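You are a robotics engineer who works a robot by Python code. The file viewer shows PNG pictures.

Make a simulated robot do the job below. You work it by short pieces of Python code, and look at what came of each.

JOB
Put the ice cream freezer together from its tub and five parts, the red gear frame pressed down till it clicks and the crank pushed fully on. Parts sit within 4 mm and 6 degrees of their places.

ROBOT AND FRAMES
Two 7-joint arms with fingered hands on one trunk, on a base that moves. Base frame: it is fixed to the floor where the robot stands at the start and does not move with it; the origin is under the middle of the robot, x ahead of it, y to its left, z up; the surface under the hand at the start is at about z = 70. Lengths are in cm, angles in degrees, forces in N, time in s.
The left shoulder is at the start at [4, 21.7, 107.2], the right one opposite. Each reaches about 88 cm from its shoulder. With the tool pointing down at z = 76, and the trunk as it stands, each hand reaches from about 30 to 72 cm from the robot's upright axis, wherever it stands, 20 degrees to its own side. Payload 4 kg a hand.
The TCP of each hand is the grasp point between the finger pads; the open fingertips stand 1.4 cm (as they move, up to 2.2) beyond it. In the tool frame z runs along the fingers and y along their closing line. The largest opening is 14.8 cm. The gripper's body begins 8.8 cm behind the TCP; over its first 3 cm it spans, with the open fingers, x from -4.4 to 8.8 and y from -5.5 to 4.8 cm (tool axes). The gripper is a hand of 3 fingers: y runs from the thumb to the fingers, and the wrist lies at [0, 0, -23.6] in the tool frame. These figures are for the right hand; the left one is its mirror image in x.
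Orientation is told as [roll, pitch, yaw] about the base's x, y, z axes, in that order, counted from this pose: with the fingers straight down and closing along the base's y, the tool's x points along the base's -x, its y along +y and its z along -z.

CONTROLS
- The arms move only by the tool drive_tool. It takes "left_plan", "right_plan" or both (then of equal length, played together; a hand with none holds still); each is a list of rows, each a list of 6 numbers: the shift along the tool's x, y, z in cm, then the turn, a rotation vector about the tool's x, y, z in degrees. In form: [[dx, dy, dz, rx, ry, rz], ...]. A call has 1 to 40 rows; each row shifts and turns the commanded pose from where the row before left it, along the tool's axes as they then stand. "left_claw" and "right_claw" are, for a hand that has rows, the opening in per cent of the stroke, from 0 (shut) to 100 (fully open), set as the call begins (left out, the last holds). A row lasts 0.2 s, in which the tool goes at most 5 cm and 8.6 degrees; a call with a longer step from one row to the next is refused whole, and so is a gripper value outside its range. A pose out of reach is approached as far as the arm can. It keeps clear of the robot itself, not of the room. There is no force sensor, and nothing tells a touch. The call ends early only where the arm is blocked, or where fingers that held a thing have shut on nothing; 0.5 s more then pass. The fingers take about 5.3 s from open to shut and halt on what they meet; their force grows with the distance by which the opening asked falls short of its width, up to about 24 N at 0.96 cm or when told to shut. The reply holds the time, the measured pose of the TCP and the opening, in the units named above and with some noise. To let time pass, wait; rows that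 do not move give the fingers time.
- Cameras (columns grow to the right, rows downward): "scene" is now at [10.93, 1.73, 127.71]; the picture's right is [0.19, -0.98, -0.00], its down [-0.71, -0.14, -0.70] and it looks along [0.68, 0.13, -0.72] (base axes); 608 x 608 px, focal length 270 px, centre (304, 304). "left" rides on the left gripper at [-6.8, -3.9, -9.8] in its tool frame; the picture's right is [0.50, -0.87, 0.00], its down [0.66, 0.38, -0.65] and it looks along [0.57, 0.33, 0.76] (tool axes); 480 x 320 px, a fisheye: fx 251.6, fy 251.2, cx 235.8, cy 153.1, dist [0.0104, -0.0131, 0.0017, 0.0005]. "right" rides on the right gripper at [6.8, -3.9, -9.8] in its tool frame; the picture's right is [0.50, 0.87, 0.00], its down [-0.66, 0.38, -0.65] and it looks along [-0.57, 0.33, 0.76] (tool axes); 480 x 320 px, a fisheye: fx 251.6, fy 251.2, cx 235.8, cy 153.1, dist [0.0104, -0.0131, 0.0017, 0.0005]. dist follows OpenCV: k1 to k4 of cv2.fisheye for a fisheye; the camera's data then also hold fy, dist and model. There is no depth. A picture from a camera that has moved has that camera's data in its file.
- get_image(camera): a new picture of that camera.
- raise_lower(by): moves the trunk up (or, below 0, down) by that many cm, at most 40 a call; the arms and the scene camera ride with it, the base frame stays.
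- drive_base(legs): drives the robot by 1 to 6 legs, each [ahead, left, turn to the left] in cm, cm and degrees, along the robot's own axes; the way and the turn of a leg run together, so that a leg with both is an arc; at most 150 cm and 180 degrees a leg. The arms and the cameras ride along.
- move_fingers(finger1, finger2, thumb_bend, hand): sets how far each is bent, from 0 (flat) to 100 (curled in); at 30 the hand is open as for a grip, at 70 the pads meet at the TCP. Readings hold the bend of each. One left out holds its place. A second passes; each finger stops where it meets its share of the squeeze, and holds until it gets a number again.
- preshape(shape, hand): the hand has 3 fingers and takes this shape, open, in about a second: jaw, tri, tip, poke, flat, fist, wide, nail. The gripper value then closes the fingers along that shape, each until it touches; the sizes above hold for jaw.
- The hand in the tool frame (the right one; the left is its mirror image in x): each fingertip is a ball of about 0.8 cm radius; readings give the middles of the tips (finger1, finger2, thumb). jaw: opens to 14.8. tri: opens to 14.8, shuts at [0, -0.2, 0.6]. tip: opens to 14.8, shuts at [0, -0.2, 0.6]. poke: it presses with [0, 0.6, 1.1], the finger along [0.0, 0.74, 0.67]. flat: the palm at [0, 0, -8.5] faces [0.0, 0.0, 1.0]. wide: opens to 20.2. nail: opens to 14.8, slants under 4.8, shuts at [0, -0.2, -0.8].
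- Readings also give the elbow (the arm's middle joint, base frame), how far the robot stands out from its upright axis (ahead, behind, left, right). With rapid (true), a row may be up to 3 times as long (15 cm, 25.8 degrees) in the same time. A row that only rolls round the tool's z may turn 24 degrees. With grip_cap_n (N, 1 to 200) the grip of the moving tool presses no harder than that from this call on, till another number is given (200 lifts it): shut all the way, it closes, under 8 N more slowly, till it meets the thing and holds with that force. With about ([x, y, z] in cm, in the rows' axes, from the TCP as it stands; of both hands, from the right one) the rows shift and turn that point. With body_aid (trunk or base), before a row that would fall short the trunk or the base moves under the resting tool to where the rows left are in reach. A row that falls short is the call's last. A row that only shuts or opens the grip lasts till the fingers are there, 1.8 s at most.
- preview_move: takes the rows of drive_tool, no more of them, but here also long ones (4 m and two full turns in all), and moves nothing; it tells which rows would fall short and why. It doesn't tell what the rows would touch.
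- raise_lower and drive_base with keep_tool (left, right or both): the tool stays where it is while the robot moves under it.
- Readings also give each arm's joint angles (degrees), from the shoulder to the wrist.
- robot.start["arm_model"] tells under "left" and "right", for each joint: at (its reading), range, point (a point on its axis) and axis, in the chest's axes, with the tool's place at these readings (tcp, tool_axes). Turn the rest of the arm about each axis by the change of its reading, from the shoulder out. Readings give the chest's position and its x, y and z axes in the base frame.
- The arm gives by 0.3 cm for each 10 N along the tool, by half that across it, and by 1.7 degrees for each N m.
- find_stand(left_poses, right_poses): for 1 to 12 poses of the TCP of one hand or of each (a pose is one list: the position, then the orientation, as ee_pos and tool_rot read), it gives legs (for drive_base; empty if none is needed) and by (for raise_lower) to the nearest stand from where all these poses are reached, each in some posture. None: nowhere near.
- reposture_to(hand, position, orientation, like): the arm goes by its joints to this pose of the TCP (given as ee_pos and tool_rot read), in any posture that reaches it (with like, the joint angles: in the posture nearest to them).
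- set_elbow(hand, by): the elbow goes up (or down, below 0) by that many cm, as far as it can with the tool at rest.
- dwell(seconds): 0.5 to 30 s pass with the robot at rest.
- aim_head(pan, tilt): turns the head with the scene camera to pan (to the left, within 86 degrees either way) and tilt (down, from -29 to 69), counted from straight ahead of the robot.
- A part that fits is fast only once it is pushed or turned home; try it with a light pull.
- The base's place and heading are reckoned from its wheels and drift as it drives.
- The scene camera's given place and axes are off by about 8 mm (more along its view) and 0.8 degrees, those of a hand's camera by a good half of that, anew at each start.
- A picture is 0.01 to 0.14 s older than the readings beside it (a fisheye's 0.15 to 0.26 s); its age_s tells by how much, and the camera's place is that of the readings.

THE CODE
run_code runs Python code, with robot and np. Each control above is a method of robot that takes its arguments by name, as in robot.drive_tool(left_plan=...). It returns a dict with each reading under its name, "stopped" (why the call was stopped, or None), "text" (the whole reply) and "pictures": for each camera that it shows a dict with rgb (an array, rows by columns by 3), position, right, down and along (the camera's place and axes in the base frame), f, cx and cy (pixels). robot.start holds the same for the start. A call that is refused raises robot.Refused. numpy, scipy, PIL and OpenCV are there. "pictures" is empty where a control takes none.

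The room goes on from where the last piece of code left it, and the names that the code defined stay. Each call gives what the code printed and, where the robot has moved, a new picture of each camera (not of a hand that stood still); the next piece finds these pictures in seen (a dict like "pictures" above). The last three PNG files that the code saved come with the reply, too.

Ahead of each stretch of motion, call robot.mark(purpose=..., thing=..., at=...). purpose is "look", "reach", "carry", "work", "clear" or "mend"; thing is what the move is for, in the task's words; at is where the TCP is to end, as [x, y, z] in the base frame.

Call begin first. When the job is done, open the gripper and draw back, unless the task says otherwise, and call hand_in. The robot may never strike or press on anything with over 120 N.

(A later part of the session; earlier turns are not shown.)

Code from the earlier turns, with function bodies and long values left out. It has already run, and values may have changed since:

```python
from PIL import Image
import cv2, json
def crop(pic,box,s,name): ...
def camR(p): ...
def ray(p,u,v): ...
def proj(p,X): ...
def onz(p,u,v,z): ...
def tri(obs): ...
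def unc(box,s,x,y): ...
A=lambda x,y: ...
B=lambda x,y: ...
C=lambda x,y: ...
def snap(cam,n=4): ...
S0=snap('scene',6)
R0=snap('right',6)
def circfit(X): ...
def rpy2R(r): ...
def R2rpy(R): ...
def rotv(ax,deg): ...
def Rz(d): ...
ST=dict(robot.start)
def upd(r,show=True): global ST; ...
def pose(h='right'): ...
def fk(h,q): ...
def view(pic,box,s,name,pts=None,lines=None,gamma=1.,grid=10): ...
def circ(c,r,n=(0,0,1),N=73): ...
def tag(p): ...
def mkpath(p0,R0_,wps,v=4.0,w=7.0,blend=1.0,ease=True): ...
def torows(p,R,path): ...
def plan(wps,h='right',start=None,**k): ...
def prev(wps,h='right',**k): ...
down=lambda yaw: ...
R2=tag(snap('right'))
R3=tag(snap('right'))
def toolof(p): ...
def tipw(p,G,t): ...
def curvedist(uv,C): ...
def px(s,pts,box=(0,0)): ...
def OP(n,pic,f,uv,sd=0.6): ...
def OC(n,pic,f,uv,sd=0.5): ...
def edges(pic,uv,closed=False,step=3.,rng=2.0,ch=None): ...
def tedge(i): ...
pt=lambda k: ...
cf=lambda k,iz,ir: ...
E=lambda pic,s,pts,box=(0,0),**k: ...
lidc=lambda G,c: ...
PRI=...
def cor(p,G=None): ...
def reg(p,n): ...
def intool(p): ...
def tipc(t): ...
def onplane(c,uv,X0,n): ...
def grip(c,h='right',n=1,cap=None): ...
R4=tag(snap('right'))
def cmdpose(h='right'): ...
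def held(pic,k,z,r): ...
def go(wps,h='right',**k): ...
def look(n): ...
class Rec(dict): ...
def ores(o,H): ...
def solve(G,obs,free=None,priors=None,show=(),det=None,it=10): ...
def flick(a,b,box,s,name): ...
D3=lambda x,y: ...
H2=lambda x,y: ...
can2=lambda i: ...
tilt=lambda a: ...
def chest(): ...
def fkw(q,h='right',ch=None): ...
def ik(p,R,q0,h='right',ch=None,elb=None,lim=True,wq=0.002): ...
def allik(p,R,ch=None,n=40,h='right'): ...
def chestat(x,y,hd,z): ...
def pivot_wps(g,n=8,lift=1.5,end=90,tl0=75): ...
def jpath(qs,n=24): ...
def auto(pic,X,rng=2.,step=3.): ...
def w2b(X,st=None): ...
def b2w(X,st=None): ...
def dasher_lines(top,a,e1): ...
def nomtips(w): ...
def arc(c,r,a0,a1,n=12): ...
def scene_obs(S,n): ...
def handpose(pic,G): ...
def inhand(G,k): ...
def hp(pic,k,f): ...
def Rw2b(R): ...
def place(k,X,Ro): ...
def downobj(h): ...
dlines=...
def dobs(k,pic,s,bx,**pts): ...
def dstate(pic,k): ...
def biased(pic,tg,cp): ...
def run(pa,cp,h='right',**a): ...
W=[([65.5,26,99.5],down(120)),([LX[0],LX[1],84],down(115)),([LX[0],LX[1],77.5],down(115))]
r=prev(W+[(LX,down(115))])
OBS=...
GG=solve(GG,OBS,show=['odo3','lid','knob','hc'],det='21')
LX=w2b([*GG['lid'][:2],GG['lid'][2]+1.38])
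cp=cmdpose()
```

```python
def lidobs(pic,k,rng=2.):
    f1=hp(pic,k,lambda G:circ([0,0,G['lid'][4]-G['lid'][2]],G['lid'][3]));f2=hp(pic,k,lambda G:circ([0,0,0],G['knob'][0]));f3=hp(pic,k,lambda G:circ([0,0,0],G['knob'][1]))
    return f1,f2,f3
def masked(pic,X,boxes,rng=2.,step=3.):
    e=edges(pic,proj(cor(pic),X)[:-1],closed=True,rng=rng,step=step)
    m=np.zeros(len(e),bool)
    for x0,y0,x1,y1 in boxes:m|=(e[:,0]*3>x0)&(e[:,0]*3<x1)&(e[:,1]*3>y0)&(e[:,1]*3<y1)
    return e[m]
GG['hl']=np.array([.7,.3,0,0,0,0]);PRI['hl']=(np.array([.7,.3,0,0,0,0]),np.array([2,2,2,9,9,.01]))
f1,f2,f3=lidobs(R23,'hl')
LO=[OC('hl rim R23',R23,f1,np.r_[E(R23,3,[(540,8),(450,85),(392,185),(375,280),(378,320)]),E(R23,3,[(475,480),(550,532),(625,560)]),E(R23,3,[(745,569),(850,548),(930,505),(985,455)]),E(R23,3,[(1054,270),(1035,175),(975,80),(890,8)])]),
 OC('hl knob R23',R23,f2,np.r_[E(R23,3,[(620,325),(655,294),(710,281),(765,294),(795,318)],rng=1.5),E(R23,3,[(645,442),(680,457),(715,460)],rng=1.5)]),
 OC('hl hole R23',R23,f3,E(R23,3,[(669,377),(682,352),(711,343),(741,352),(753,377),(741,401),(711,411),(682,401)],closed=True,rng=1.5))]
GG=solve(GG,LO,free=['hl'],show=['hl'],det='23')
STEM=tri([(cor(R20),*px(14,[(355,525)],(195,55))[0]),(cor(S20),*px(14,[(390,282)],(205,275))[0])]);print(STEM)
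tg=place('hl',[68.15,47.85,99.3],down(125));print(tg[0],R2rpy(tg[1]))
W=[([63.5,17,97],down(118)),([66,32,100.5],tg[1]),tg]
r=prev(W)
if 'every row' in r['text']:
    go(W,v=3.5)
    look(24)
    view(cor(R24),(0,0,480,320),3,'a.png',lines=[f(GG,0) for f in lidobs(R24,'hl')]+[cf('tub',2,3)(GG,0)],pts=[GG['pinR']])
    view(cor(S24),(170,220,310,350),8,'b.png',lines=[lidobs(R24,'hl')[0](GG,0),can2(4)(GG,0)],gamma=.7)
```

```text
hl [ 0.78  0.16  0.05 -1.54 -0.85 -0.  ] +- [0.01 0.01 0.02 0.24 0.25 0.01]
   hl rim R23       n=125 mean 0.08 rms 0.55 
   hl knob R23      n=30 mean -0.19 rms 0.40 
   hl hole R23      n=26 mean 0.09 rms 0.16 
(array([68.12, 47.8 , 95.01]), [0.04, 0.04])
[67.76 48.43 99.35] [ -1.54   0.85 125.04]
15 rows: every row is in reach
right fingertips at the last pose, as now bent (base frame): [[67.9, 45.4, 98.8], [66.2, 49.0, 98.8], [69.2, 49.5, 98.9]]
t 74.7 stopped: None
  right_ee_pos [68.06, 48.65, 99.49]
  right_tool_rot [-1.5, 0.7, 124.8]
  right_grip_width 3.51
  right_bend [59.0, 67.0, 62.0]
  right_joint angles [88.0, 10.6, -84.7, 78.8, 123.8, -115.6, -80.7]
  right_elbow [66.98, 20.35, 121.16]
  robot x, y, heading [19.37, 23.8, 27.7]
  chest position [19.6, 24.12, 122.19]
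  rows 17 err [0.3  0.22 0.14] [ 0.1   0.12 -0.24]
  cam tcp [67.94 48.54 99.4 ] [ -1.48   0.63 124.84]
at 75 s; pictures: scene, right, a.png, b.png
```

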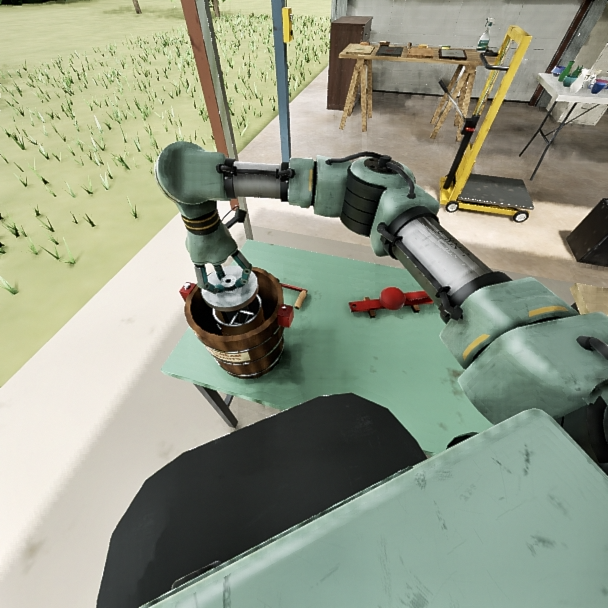

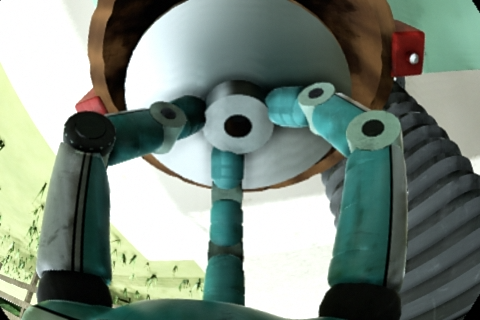

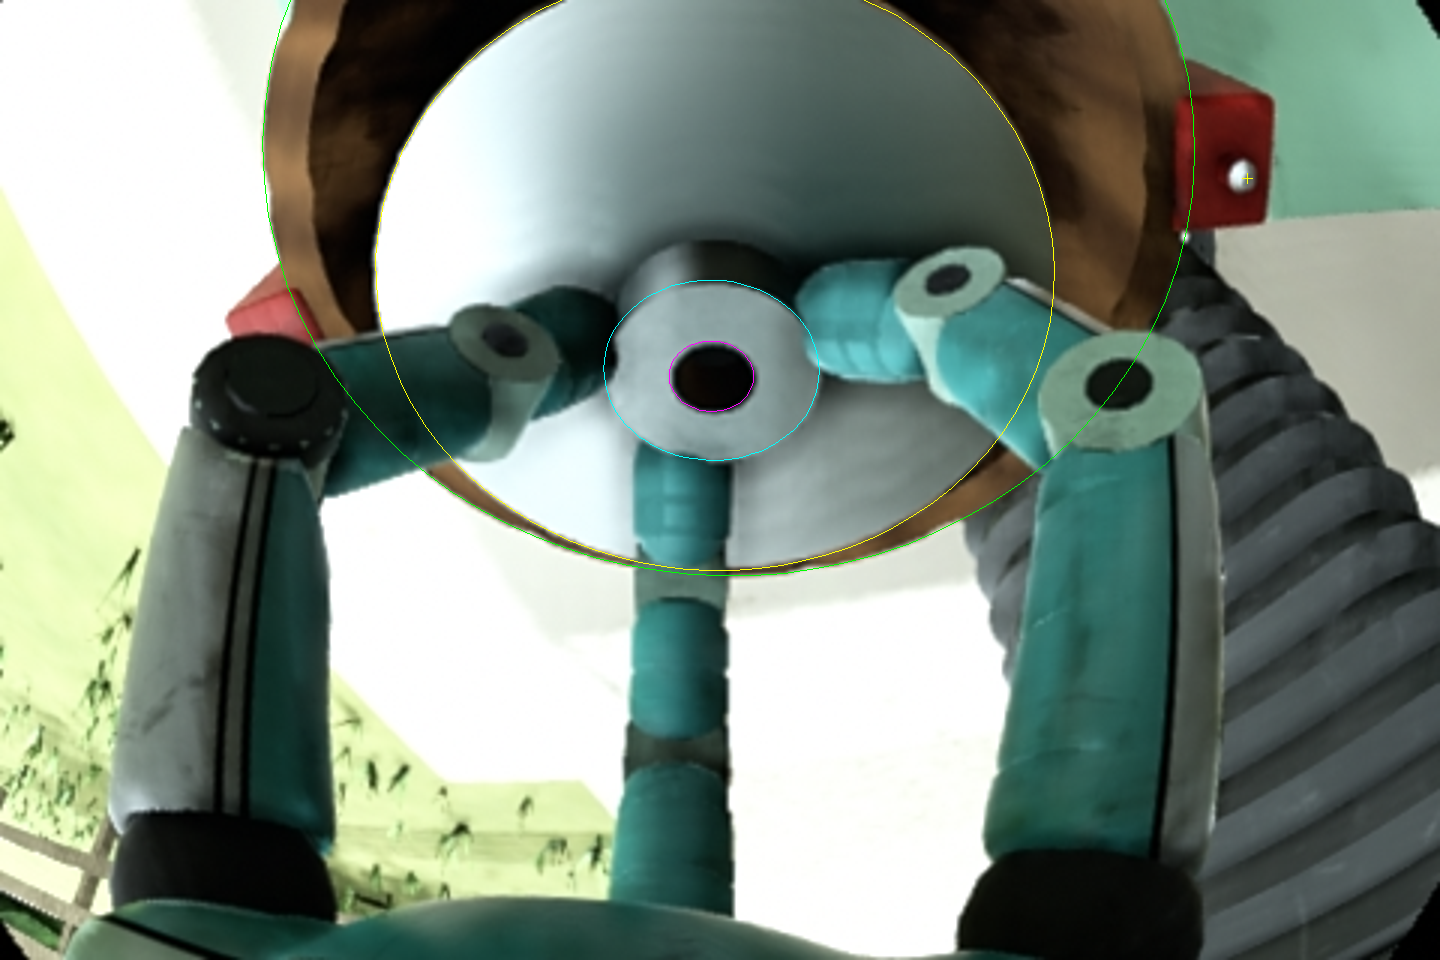

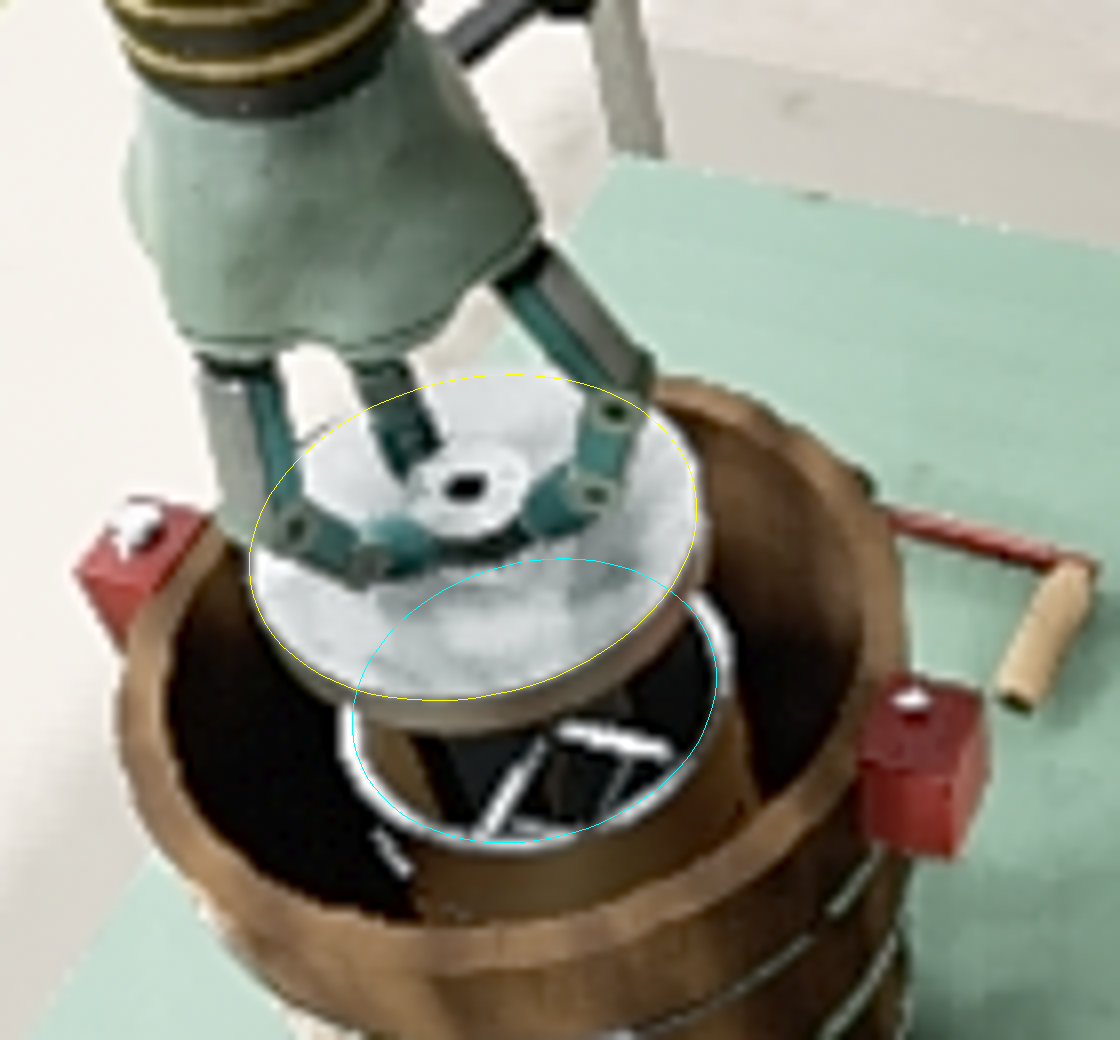

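```python
f1,f2,f3=lidobs(R24,'hl');s24=(170,220)
LO=[OC('hl rim R24',R24,f1,np.r_[E(R24,3,[(540,8),(450,85),(392,185),(375,280),(378,320)]),E(R24,3,[(475,480),(550,532),(625,560)]),E(R24,3,[(850,548),(930,505),(985,455)]),E(R24,3,[(1054,270),(1035,175),(975,80),(890,8)])]),
 OC('hl knob R24',R24,f2,np.r_[E(R24,3,[(620,325),(655,294),(710,281),(765,294),(795,318)],rng=1.5),E(R24,3,[(645,442),(680,457),(715,460)],rng=1.5)]),
 OC('hl hole R24',R24,f3,E(R24,3,[(671,378),(684,353),(713,344),(743,353),(755,378),(743,402),(713,412),(684,402)],closed=True,rng=1.5)),
 OC('hl rim S24',S24,f1,np.r_[E(S24,8,[(253,590),(290,655),(380,697),(480,695),(590,655),(670,590),(702,520),(690,455)],s24,rng=1.2)]),OP('hl hole S24',S24,hp(R24,'hl',lambda G:[0,0,0]),px(8,[(466,487)],s24))]
OBS+=scene_obs(S24,24)+[OP('pinR R24',R24,pt('pinR'),px(3,[(1243,177)]),1),OP('pinR R20',R20,pt('pinR'),px(3,[(1187,177)]),1),
 OC('tubo R24',R24,cf('tub',2,3),np.r_[E(R24,3,[(290,5),(268,90),(263,170),(278,255)]),E(R24,3,[(435,478),(520,528),(625,565)]),E(R24,3,[(745,575),(850,560),(950,527),(1035,475)]),E(R24,3,[(1160,5),(1183,50)])],.8),
 OC('can2i R20',R20,can2(4),np.r_[E(R20,3,[(590,12),(510,70),(474,150),(477,220)],rng=1.5),E(R20,3,[(530,305),(600,350),(680,365),(770,345),(835,297)],rng=1.5)])]
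GG=solve(GG,OBS+LO,show=['hl','d_R24','odo3','can2'],det='24|20')
STEM=tri([(cor(R20),*px(14,[(355,525)],(195,55))[0]),(cor(S20),*px(14,[(390,282)],(205,275))[0])]);print(STEM)
def ostate(pic,k):
    o,R=handpose(pic,GG);t,M=inhand(GG,k);print(k,'at',o+R@t,'rpy',R2rpy(R@M));return o+R@t,R@M
ostate(R24,'hl')
cp=cmdpose();sx=STEM[0][:2]*.7+GG['can2'][:2]*.3
W=[biased(R24,place('hl',[*sx,z],down(125)),cp) for z in (97.8,94.2)];print(W[0][0]-cp[0])
go(W,v=0.8,blend=.3,start=cp)
look(25);ostate(R25,'hl')
flick(R24,R25,(100,0,380,200),4,'a.png')
```

```text
hl [ 0.78  0.19  0.02 -0.51 -0.34  0.  ] +- [0.04 0.02 0.08 0.28 0.33 0.01]
d_R24 [ 0.01 -0.02  0.05 -0.02  0.01  0.  ] +- [0.05 0.05 0.04 0.09 0.09 0.1 ]
odo3 [ 0.02  0.18 -0.08] +- [0.09 0.09 0.14]
can2 [68.22 47.74 90.59 68.22 47.66] +- [0.05 0.06 0.1  0.09 0.1 ]
   tubi S24         n=31 mean 0.03 rms 0.19 
   pinR R24         n=2 mean 0.43 rms 0.52 [0.72 0.15]
   pinR R20         n=2 mean -0.04 rms 0.63 [-0.66  0.59]
   tubo R24         n=89 mean 0.06 rms 0.53 
   can2i R20        n=58 mean -0.09 rms 0.17 
   hl rim R24       n=112 mean 0.05 rms 0.49 
   hl knob R24      n=28 mean -0.06 rms 0.29 
   hl hole R24      n=26 mean -0.04 rms 0.13 
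   hl rim S24       n=26 mean 0.05 rms 0.24 
   hl hole S24      n=2 mean 0.06 rms 0.07 [0.02 0.09]
(array([68.15, 47.81, 94.96]), [0.03, 0.03])
hl at [68.31 47.9  99.43] rpy [ -0.95   0.31 124.77]
[-0.14 -0.11 -1.63]
t 76.8 stopped: None
  right_ee_pos [67.82, 48.38, 94.09]
  right_tool_rot [-0.4, 0.6, 125.4]
  right_grip_width 3.54
  right_bend [60.0, 67.0, 62.0]
  right_joint angles [81.9, 10.5, -84.8, 77.8, 117.5, -112.5, -83.9]
  right_elbow [66.72, 20.4, 117.37]
  robot x, y, heading [19.37, 23.8, 27.7]
  chest position [19.61, 24.14, 122.19]
  rows 8 err [0.17 0.   0.02] [-0.16  0.13  0.13]
  cam tcp [67.79 48.4  94.13] [ -0.34   0.47 125.41]
hl at [68.16 47.79 94.12] rpy [  0.17   0.13 125.33]
at 77 s; pictures: scene, right, a.png
```

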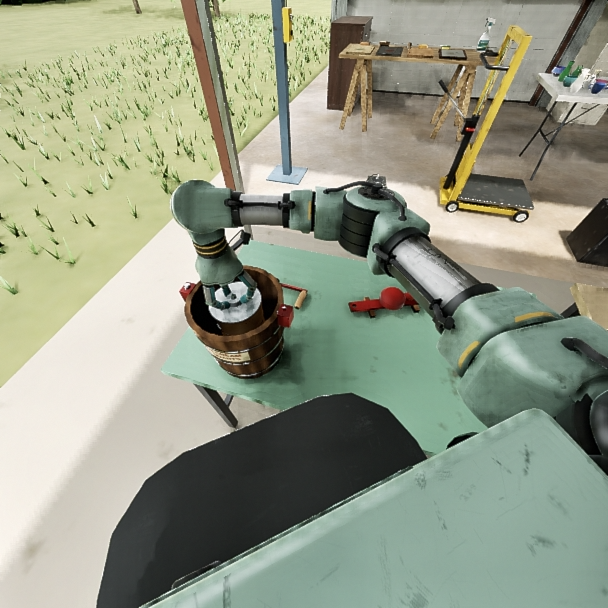

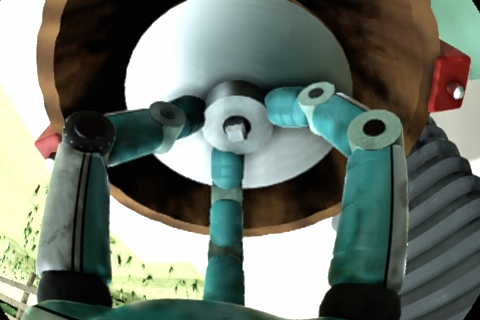

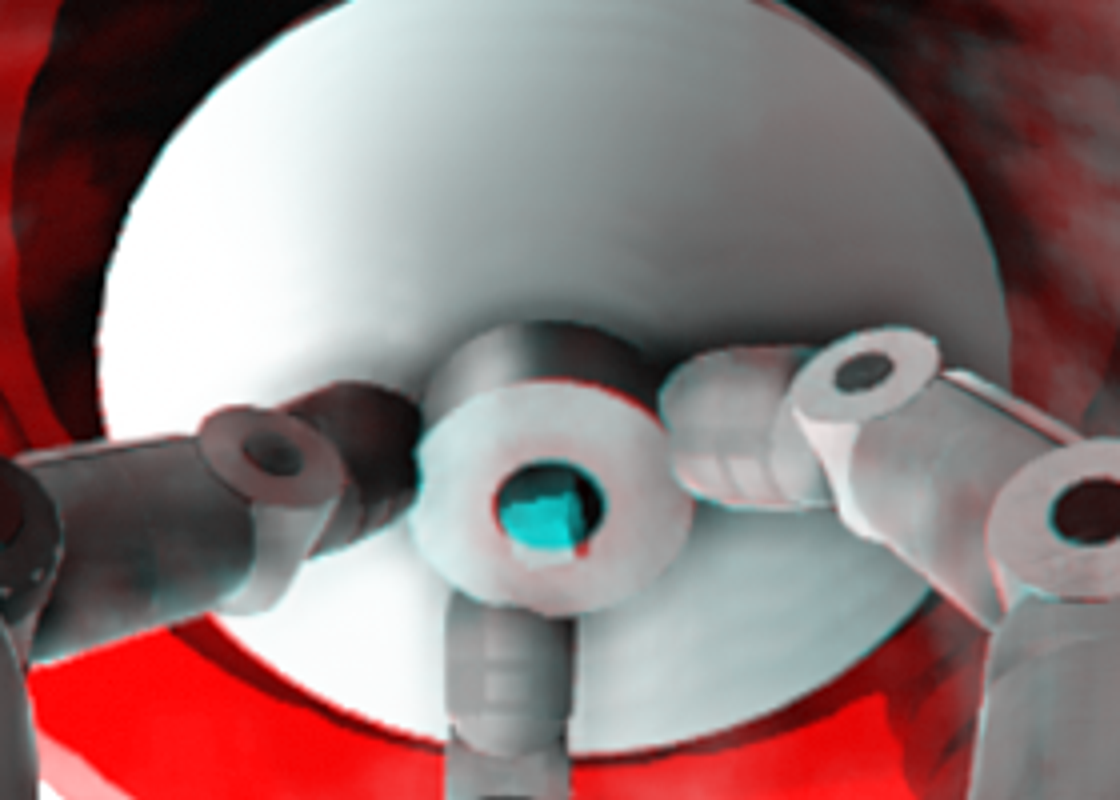

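```python
cp=cmdpose()
run([(cp[0]+[.06,-.05,-z],cp[1]) for z in (.5,1,1.4,1.7,2.0)],cp)
look(26);ostate(R26,'hl')
flick(R25,R26,(100,0,380,200),4,'a.png')
```

```text
t 78.0 stopped: None
  right_ee_pos [67.64, 48.28, 92.45]
  right_tool_rot [-0.6, 0.3, 125.5]
  right_grip_width 3.46
  right_bend [60.0, 67.0, 62.0]
  right_joint angles [79.9, 10.4, -84.6, 77.4, 114.8, -111.1, -85.1]
  right_elbow [66.4, 20.3, 116.13]
  robot x, y, heading [19.37, 23.79, 27.7]
  chest position [19.57, 24.09, 122.2]
  rows 5 err [-0.05  0.04  0.4 ] [0.16 0.14 0.22]
  cam tcp [67.82 48.36 92.44] [ -0.57   0.31 125.42]
hl at [68.19 47.74 92.42] rpy [ -0.06  -0.03 125.34]
at 78 s; pictures: scene, right, a.png
```

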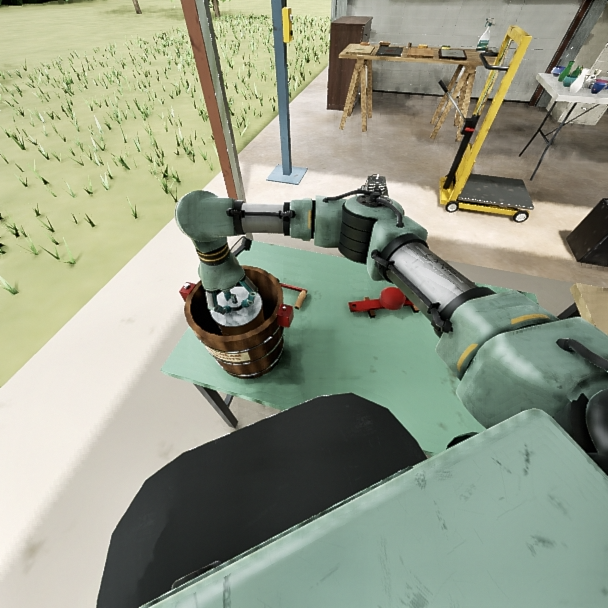

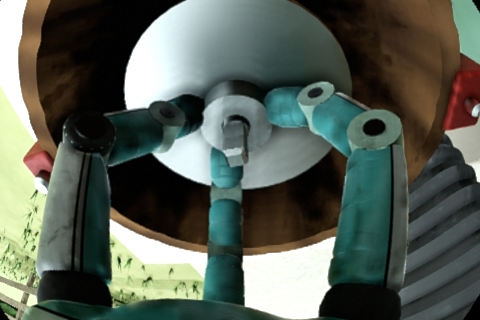

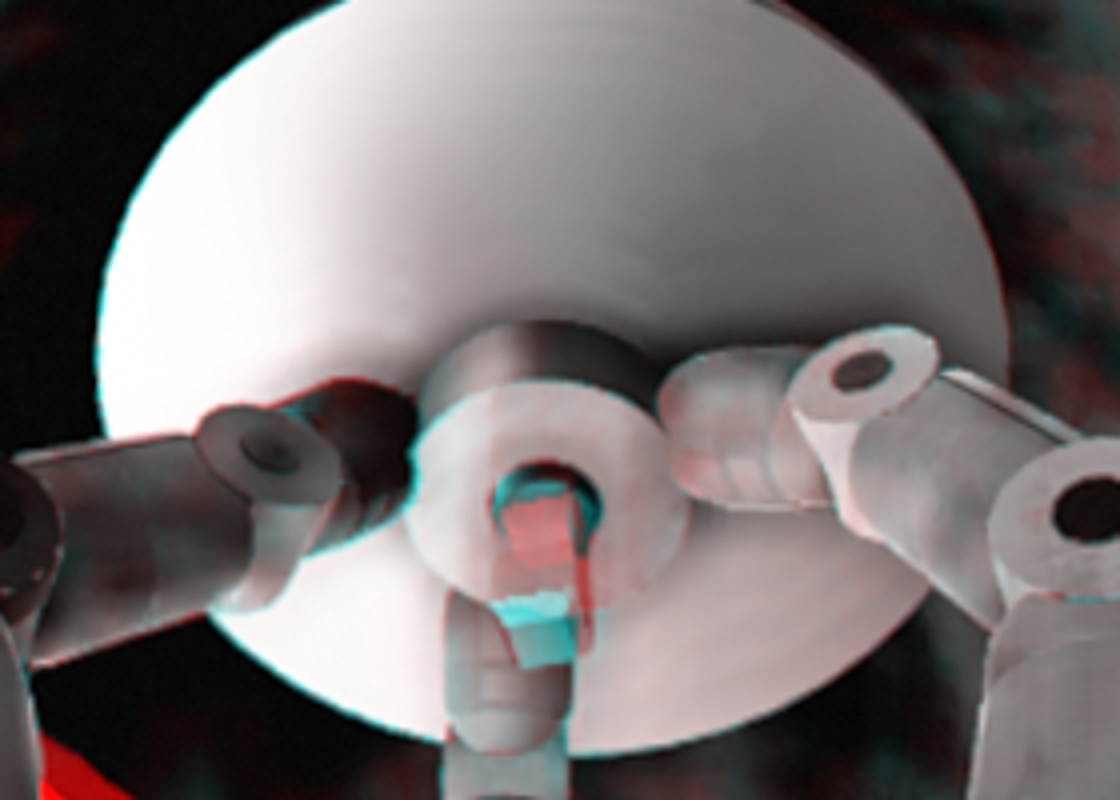

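```python
def montage(items,name):
    ims=[]
    for pic,box,s,k in items:
        view(pic,box,s,'_t.jpg',**k);ims.append(Image.open('_t.jpg').copy())
    W_=sum(i.width for i in ims);H_=max(i.height for i in ims);M=Image.new('RGB',(W_,H_));x=0
    for i in ims:M.paste(i,(x,0));x+=i.width
    M.save(name)
pl,pr,fh=GG['pinL'],GG['pinR'],GG['fh'];print(pl,pr,fh)
montage([(cor(R18),(15,175,70,225),9,dict(lines=[circ(pl-[0,0,.3],.7),circ(pl-[0,0,1.1],.7)],gamma=.8)),(cor(R18),(425,90,475,140),9,dict(lines=[circ(pr-[0,0,.3],.5),circ(pr-[0,0,1.1],.5)],gamma=.8)),(cor(R10),(205,80,240,115),12,dict(lines=[circ(fh,.5),circ(fh,.8)],gamma=.8))],'a.png')
view(R10,(85,50,245,130),8,'b.png',gamma=.7)
montage([(R13,(80,0,170,125),7,dict(gamma=.7)),(S11,(205,255,300,335),8,dict(gamma=.7))],'c.png')
```

```text
[70.56 59.93 94.6 ] [65.88 35.59 94.52] [85.6  16.4  72.45]
at 78 s; pictures: a.png, b.png, c.png
```

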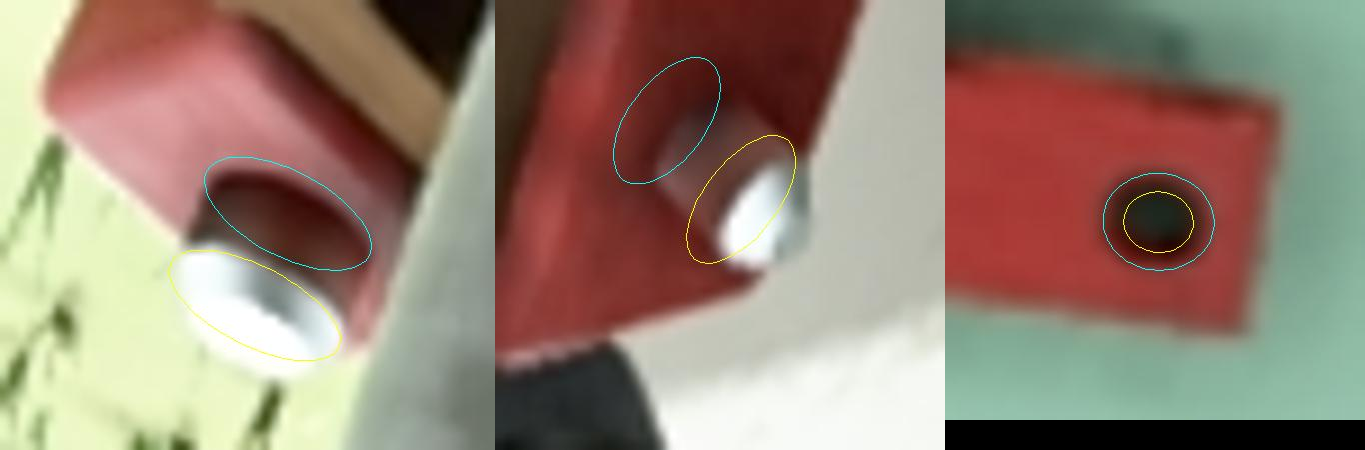

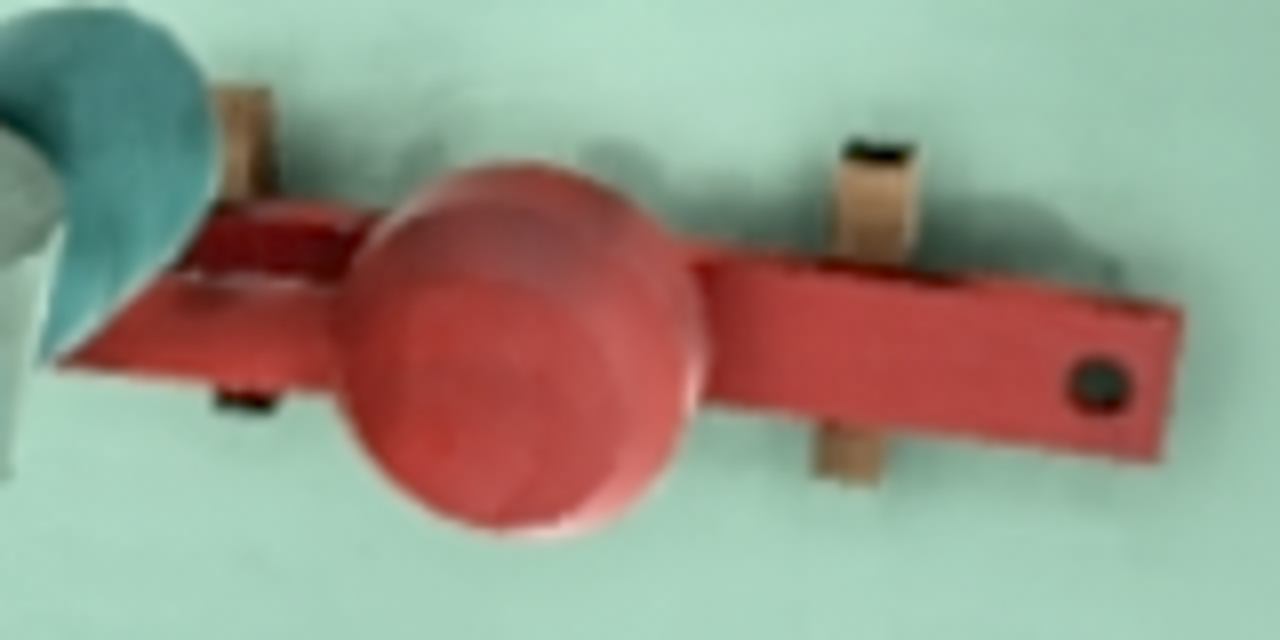

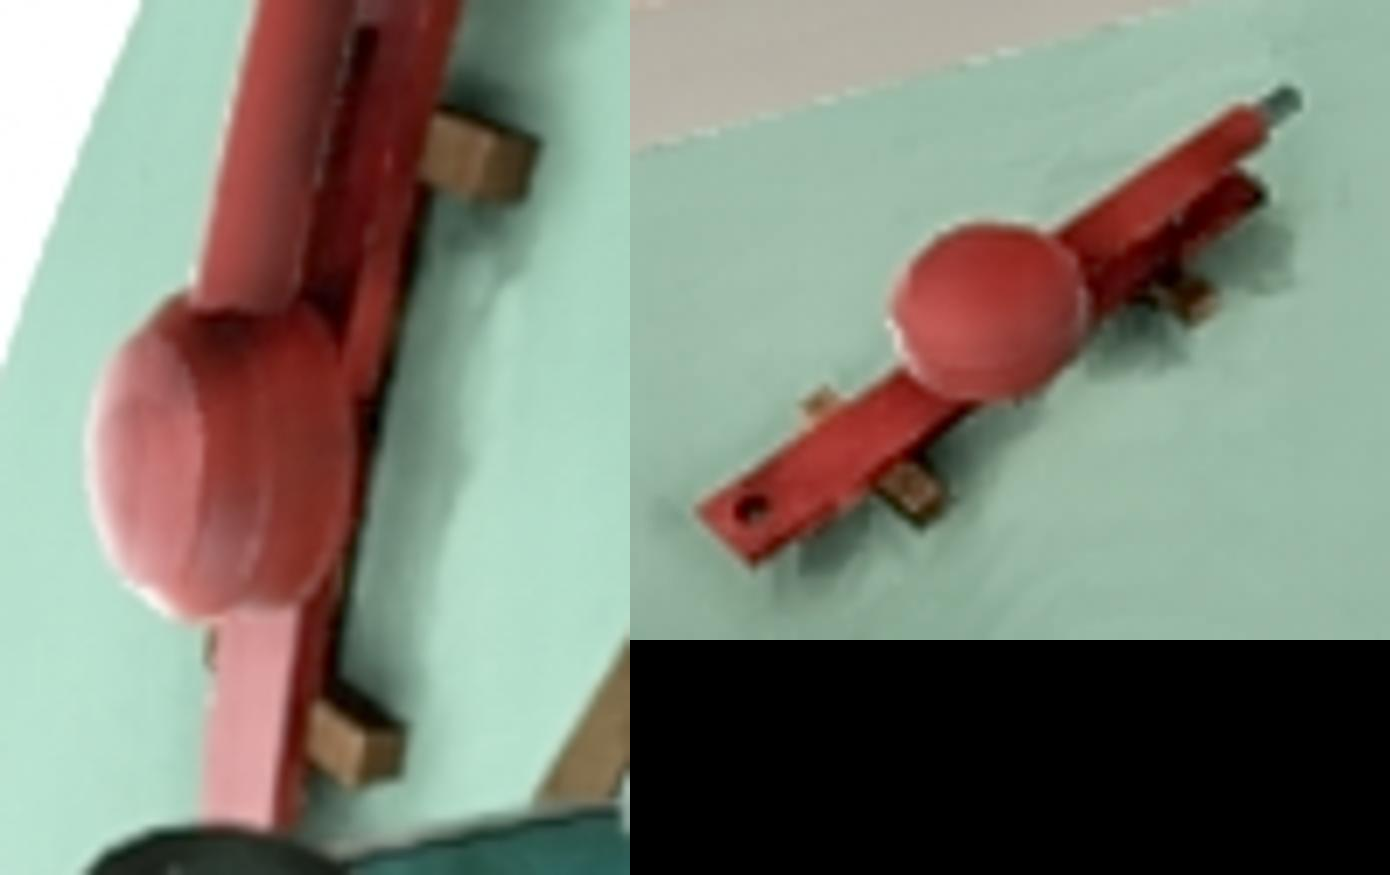

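```python
reg(R4,'R4')
def fw(G,X,k='fr'):return np.array(G[k][:3])+np.array(X,float)@Rz(G[k][3]).T
# frame axes: origin bar top centre, x toward the shaft, z up
GG['fr']=np.array([89.5,4.5,72.45,-71.]);GG['fm']=np.array([12.4,13.8,1.5,3.,14.3,17.,1.1,.5,1.0])
GG['dome']=np.array([3.6,3.0,3.0,4.8,1.8,5.6])
PRI['fm']=(GG['fm'].copy(),np.array([.05,1,1,2,2,2,1,1,.3]));PRI['dome']=(GG['dome'].copy(),1.)
FF=lambda f:(lambda G,c:fw(G,f(G['fm'])))
def domesil(W_):
    def f(G,c):
        d=G['dome'];X=W_(G,np.concatenate([circ([0,0,z],r,N=49)[:-1] for r,z in [(d[0],0),(d[0],d[1]),(d[2],d[3]),(d[4],d[5])]]))
        i=cv2.convexHull(proj(c,X).astype(np.float32),returnPoints=False).ravel();return X[np.r_[i,i[0]]]
    return f
b10=(85,50);b13=(80,0);b3=(100,85)
s11=lambda pts:px(8,[(x-630,y) for x,y in pts],(205,255))
FO=[dict(n='fh link',k='f',pic=R10,f=lambda G,c:fw(G,[-G['fm'][0],0,0])-G['fh'],w=50),
 OP('c1 R10',R10,FF(lambda m:[-m[1],m[2],0]),px(8,[(1163,463)],b10)),OP('c2 R10',R10,FF(lambda m:[-m[1],-m[2],0]),px(8,[(1184,318)],b10)),
 OP('c1 R2',R2,FF(lambda m:[-m[1],m[2],0]),px(3,[(481,308)])),OP('c2 R2',R2,FF(lambda m:[-m[1],-m[2],0]),px(3,[(523,292)]),1),
 OP('c1 S11',S11,FF(lambda m:[-m[1],m[2],0]),s11([(697,511)])),
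 OC('far R10',R10,FF(lambda m:np.linspace([-15,m[2],0],[0,m[2],0],12)),E(R10,8,[(720,402),(790,412),(1140,460)],b10)),
 OC('far R13',R13,FF(lambda m:np.linspace([-15,m[2],0],[0,m[2],0],12)),E(R13,7,[(212,690),(203,815)],b13)),
 OC('near R13',R13,FF(lambda m:np.linspace([-15,-m[2],0],[0,-m[2],0],12)),E(R13,7,[(298,615),(273,815)],b13,rng=1.2)),
 OC('dome R10',R10,domesil(fw),np.r_[E(R10,8,[(400,205),(460,168),(530,160),(600,180),(660,230)],b10),E(R10,8,[(692,420),(655,485),(590,528),(510,537),(430,515),(370,460),(342,400)],b10)]),
 OC('dome R2',R2,domesil(fw),np.r_[E(R2,3,[(342,88),(331,125),(345,165),(380,189),(410,191)]),E(R2,3,[(420,56),(450,78),(466,115),(463,140)])]),
 OC('dome R13',R13,domesil(fw),E(R13,7,[(185,292),(145,325),(100,385),(84,460),(105,540),(150,595),(195,620)],b13)),
 OC('dome R3',R3,domesil(fw),np.r_[E(R3,7,[(185,545),(148,610),(141,660),(170,725),(240,775),(300,782)],b3),E(R3,7,[(365,545),(415,600),(429,650),(422,695)],b3)]),
 OC('dome S11',S11,domesil(fw),edges(S11,s11([(900,355),(888,310),(910,260),(950,228),(1000,221),(1045,232)]))),
 OC('ring1 R13',R13,lambda G,c:fw(G,arc([0,0,G['dome'][1]],G['dome'][0],-190,10,40)),E(R13,7,[(262,380),(270,470),(258,550),(240,595)],b13,rng=1.)),
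 OC('ring2 R13',R13,lambda G,c:fw(G,arc([0,0,G['dome'][3]],G['dome'][2],-190,10,40)),E(R13,7,[(165,335),(195,385),(204,450),(192,520)],b13,rng=1.2)),
 OP('tip R3',R3,FF(lambda m:[m[5],0,m[3]]),px(7,[(119,108)],b3),1),OP('tip S11',S11,FF(lambda m:[m[5],0,m[3]]),s11([(1295,96)]),1),OP('tip S0',S0,FF(lambda m:[m[5],0,m[3]]),B(528,220),1),OP('tip R0',R0,FF(lambda m:[m[5],0,m[3]]),C(111,534),1),
 OP('tube R3',R3,FF(lambda m:[m[4],0,m[3]]),px(7,[(148,200)],b3),1),OP('tube S11',S11,FF(lambda m:[m[4],0,m[3]]),s11([(1252,127)]),1),OP('tube S0',S0,FF(lambda m:[m[4],0,m[3]]),B(492,222),1)]
OBS+=[OP('lidh R13',R13,lidc,px(3,[(597,618)]),1),OC('t R13 far',R13,tedge(2),E(R13,7,[(140,5),(70,170),(3,360)],b13),1)]
GG=solve(GG,OBS+FO,show=['fr','fm','dome','odo2','odo3'],det='dome|ring[12]|c[12] |tip [RS]|tube|R13')
def frame_lines(W_):
    m=GG['fm'];d=GG['dome'];q=np.array([[-m[1],-m[2],0],[-m[1],m[2],0],[m[1],m[2],0],[m[1],-m[2],0],[-m[1],-m[2],0]])
    L=[np.concatenate([np.linspace(q[i],q[i+1],10) for i in range(4)]),circ([0,0,d[1]],d[0]),circ([0,0,d[3]],d[2]),np.linspace([0,0,m[3]],[m[5],0,m[3]],10),circ([m[4],0,m[3]],m[6],[1,0,0]),circ([-m[0],0,0],.7)]
    return [W_(GG,x) for x in L]
montage([(cor(R13),(80,0,170,125),6,dict(gamma=.7,lines=frame_lines(fw))),(cor(R3),(100,85,200,225),6,dict(gamma=.7,lines=frame_lines(fw)))],'c.png')
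```

```text
fr [ 88.48   4.36  72.63 -76.15] +- [0.07 0.08 0.11 0.25]
fm [12.39 13.96  1.73  1.87 14.83 17.31  1.1   0.5   1.  ] +- [0.04 0.07 0.03 0.16 0.17 0.14 1.   1.   0.3 ]
dome [3.82 2.67 2.76 3.93 2.21 4.52] +- [0.02 0.06 0.13 0.1  0.28 0.35]
odo2 [0.08 0.24 0.31] +- [0.08 0.11 0.14]
odo3 [ 0.02  0.15 -0.04] +- [0.09 0.09 0.14]
   lidh R13         n=2 mean 1.05 rms 1.40 [1.97 0.14]
   t R13 far        n=18 mean -0.89 rms 0.89 
   c1 R10           n=2 mean 0.01 rms 0.17 [-0.17  0.18]
   c2 R10           n=2 mean 0.61 rms 0.74 [0.19 1.03]
   c1 R2            n=2 mean 0.12 rms 0.31 [ 0.4  -0.16]
   c2 R2            n=2 mean 0.57 rms 0.94 [ 1.32 -0.18]
   c1 S11           n=2 mean -0.17 rms 0.43 [ 0.22 -0.56]
   far R13          n=5 mean 0.12 rms 0.33 
   near R13         n=9 mean 0.03 rms 0.06 
   dome R10         n=28 mean -0.04 rms 0.49 
   dome R2          n=25 mean -0.14 rms 0.76 
   dome R13         n=16 mean -0.69 rms 1.32 
   dome R3          n=23 mean -0.03 rms 0.57 
   dome S11         n=10 mean 0.22 rms 0.34 
   ring1 R13        n=5 mean 0.10 rms 0.13 
   ring2 R13        n=9 mean 0.00 rms 0.15 
   tip R3           n=2 mean -0.17 rms 0.30 [ 0.08 -0.41]
   tip S11          n=2 mean 0.00 rms 0.01 [-0.01  0.01]
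   tip S0           n=2 mean -0.18 rms 0.32 [-0.44  0.08]
   tip R0           n=2 mean 0.20 rms 0.20 [0.24 0.16]
   tube R3          n=2 mean -0.19 rms 0.40 [-0.53  0.16]
   tube S11         n=2 mean -0.00 rms 0.36 [ 0.36 -0.37]
   tube S0          n=2 mean -0.22 rms 0.28 [-0.4  -0.05]
at 78 s; pictures: c.png
```

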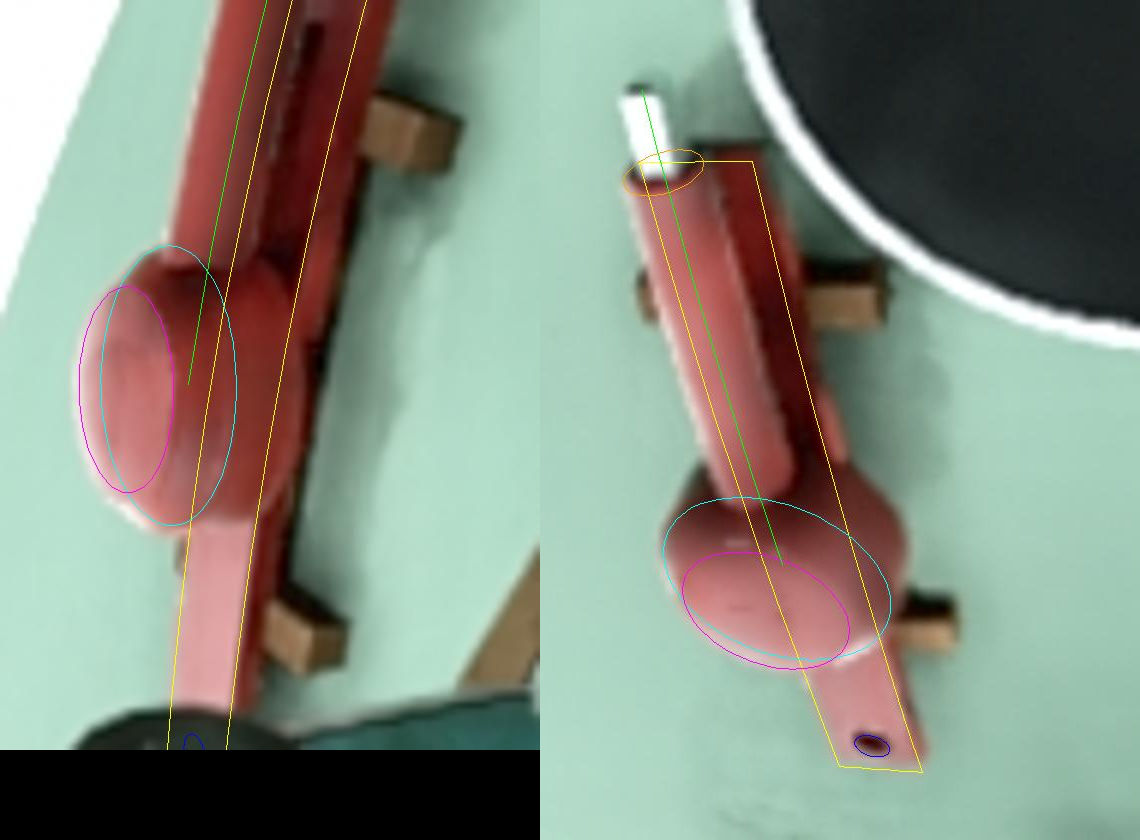

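```python
robot.mark(purpose='clear',thing='lid',at=[68,47,100])
cp=cmdpose()
run([(cp[0]+[0,0,.4],cp[1])]*3+mkpath(cp[0]+[0,0,.4],cp[1],[(cp[0]+[0,0,4.5],cp[1]),([68.3,47,100],down(118))],v=2.5),cp,right_claw=74)
look(27)
view(cor(R27),(0,0,480,320),3,'b.png',lines=[circ([*GG['can2'][:2],91.0],6.13),circ([*GG['can2'][:2],92.42],1.71),cf('tub',2,3)(GG,0)],pts=[[*GG['can2'][:2],94.96]],gamma=.8)
FX=w2b([*GG['fr'][:2],74.5]);FY=GG['fr'][3]+135
robot.mark(purpose='reach',thing='red gear frame',at=FX.tolist())
W=[([79,25,98],down(88)),([FX[0],FX[1],86],down(FY)),([FX[0],FX[1],80],down(FY))]
r=prev(W+[(FX,down(FY))])
if 'every row' in r['text']:
    go(W,blend=1.5)
    look(28)
    view(cor(R28),(0,0,480,320),3,'a.png',lines=frame_lines(fw),gamma=.8)
```

```text
t 80.1 stopped: None
  right_ee_pos [68.27, 47.01, 99.99]
  right_tool_rot [-0.1, 0.4, 118.0]
  right_grip_width 11.03
  right_bend [40.0, 41.0, 40.0]
  right_joint angles [89.4, 12.9, -86.1, 80.1, 126.6, -115.0, -74.8]
  right_elbow [67.44, 18.97, 121.63]
  robot x, y, heading [19.37, 23.79, 27.7]
  chest position [19.59, 24.12, 122.19]
  rows 8 err [-0.03  0.01 -0.01] [-0.31 -0.28  0.  ]
  cam tcp [ 68.37  47.07 100.08] [ -0.03   0.3  118.02]
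17 rows: every row is in reach
right fingertips at the last pose, as now bent (base frame): [[82.8, 1.3, 73.6], [88.5, 10.6, 73.6], [93.8, 1.1, 73.5]]
t 83.7 stopped: None
  right_ee_pos [88.52, 4.17, 80.05]
  right_tool_rot [0.0, 0.3, 58.9]
  right_grip_width 11.03
  right_bend [40.0, 41.0, 40.0]
  right_joint angles [62.4, 54.4, -77.8, 60.8, 106.6, -87.3, -89.5]
  right_elbow [64.69, -8.17, 112.25]
  robot x, y, heading [19.37, 23.8, 27.7]
  chest position [19.45, 23.96, 122.47]
  rows 16 err [ 0.06 -0.07  0.05] [-0.26  0.16  0.05]
  cam tcp [88.59  4.11 79.92] [ 0.11  0.35 58.96]
at 84 s; pictures: scene, right, b.png, a.png
```

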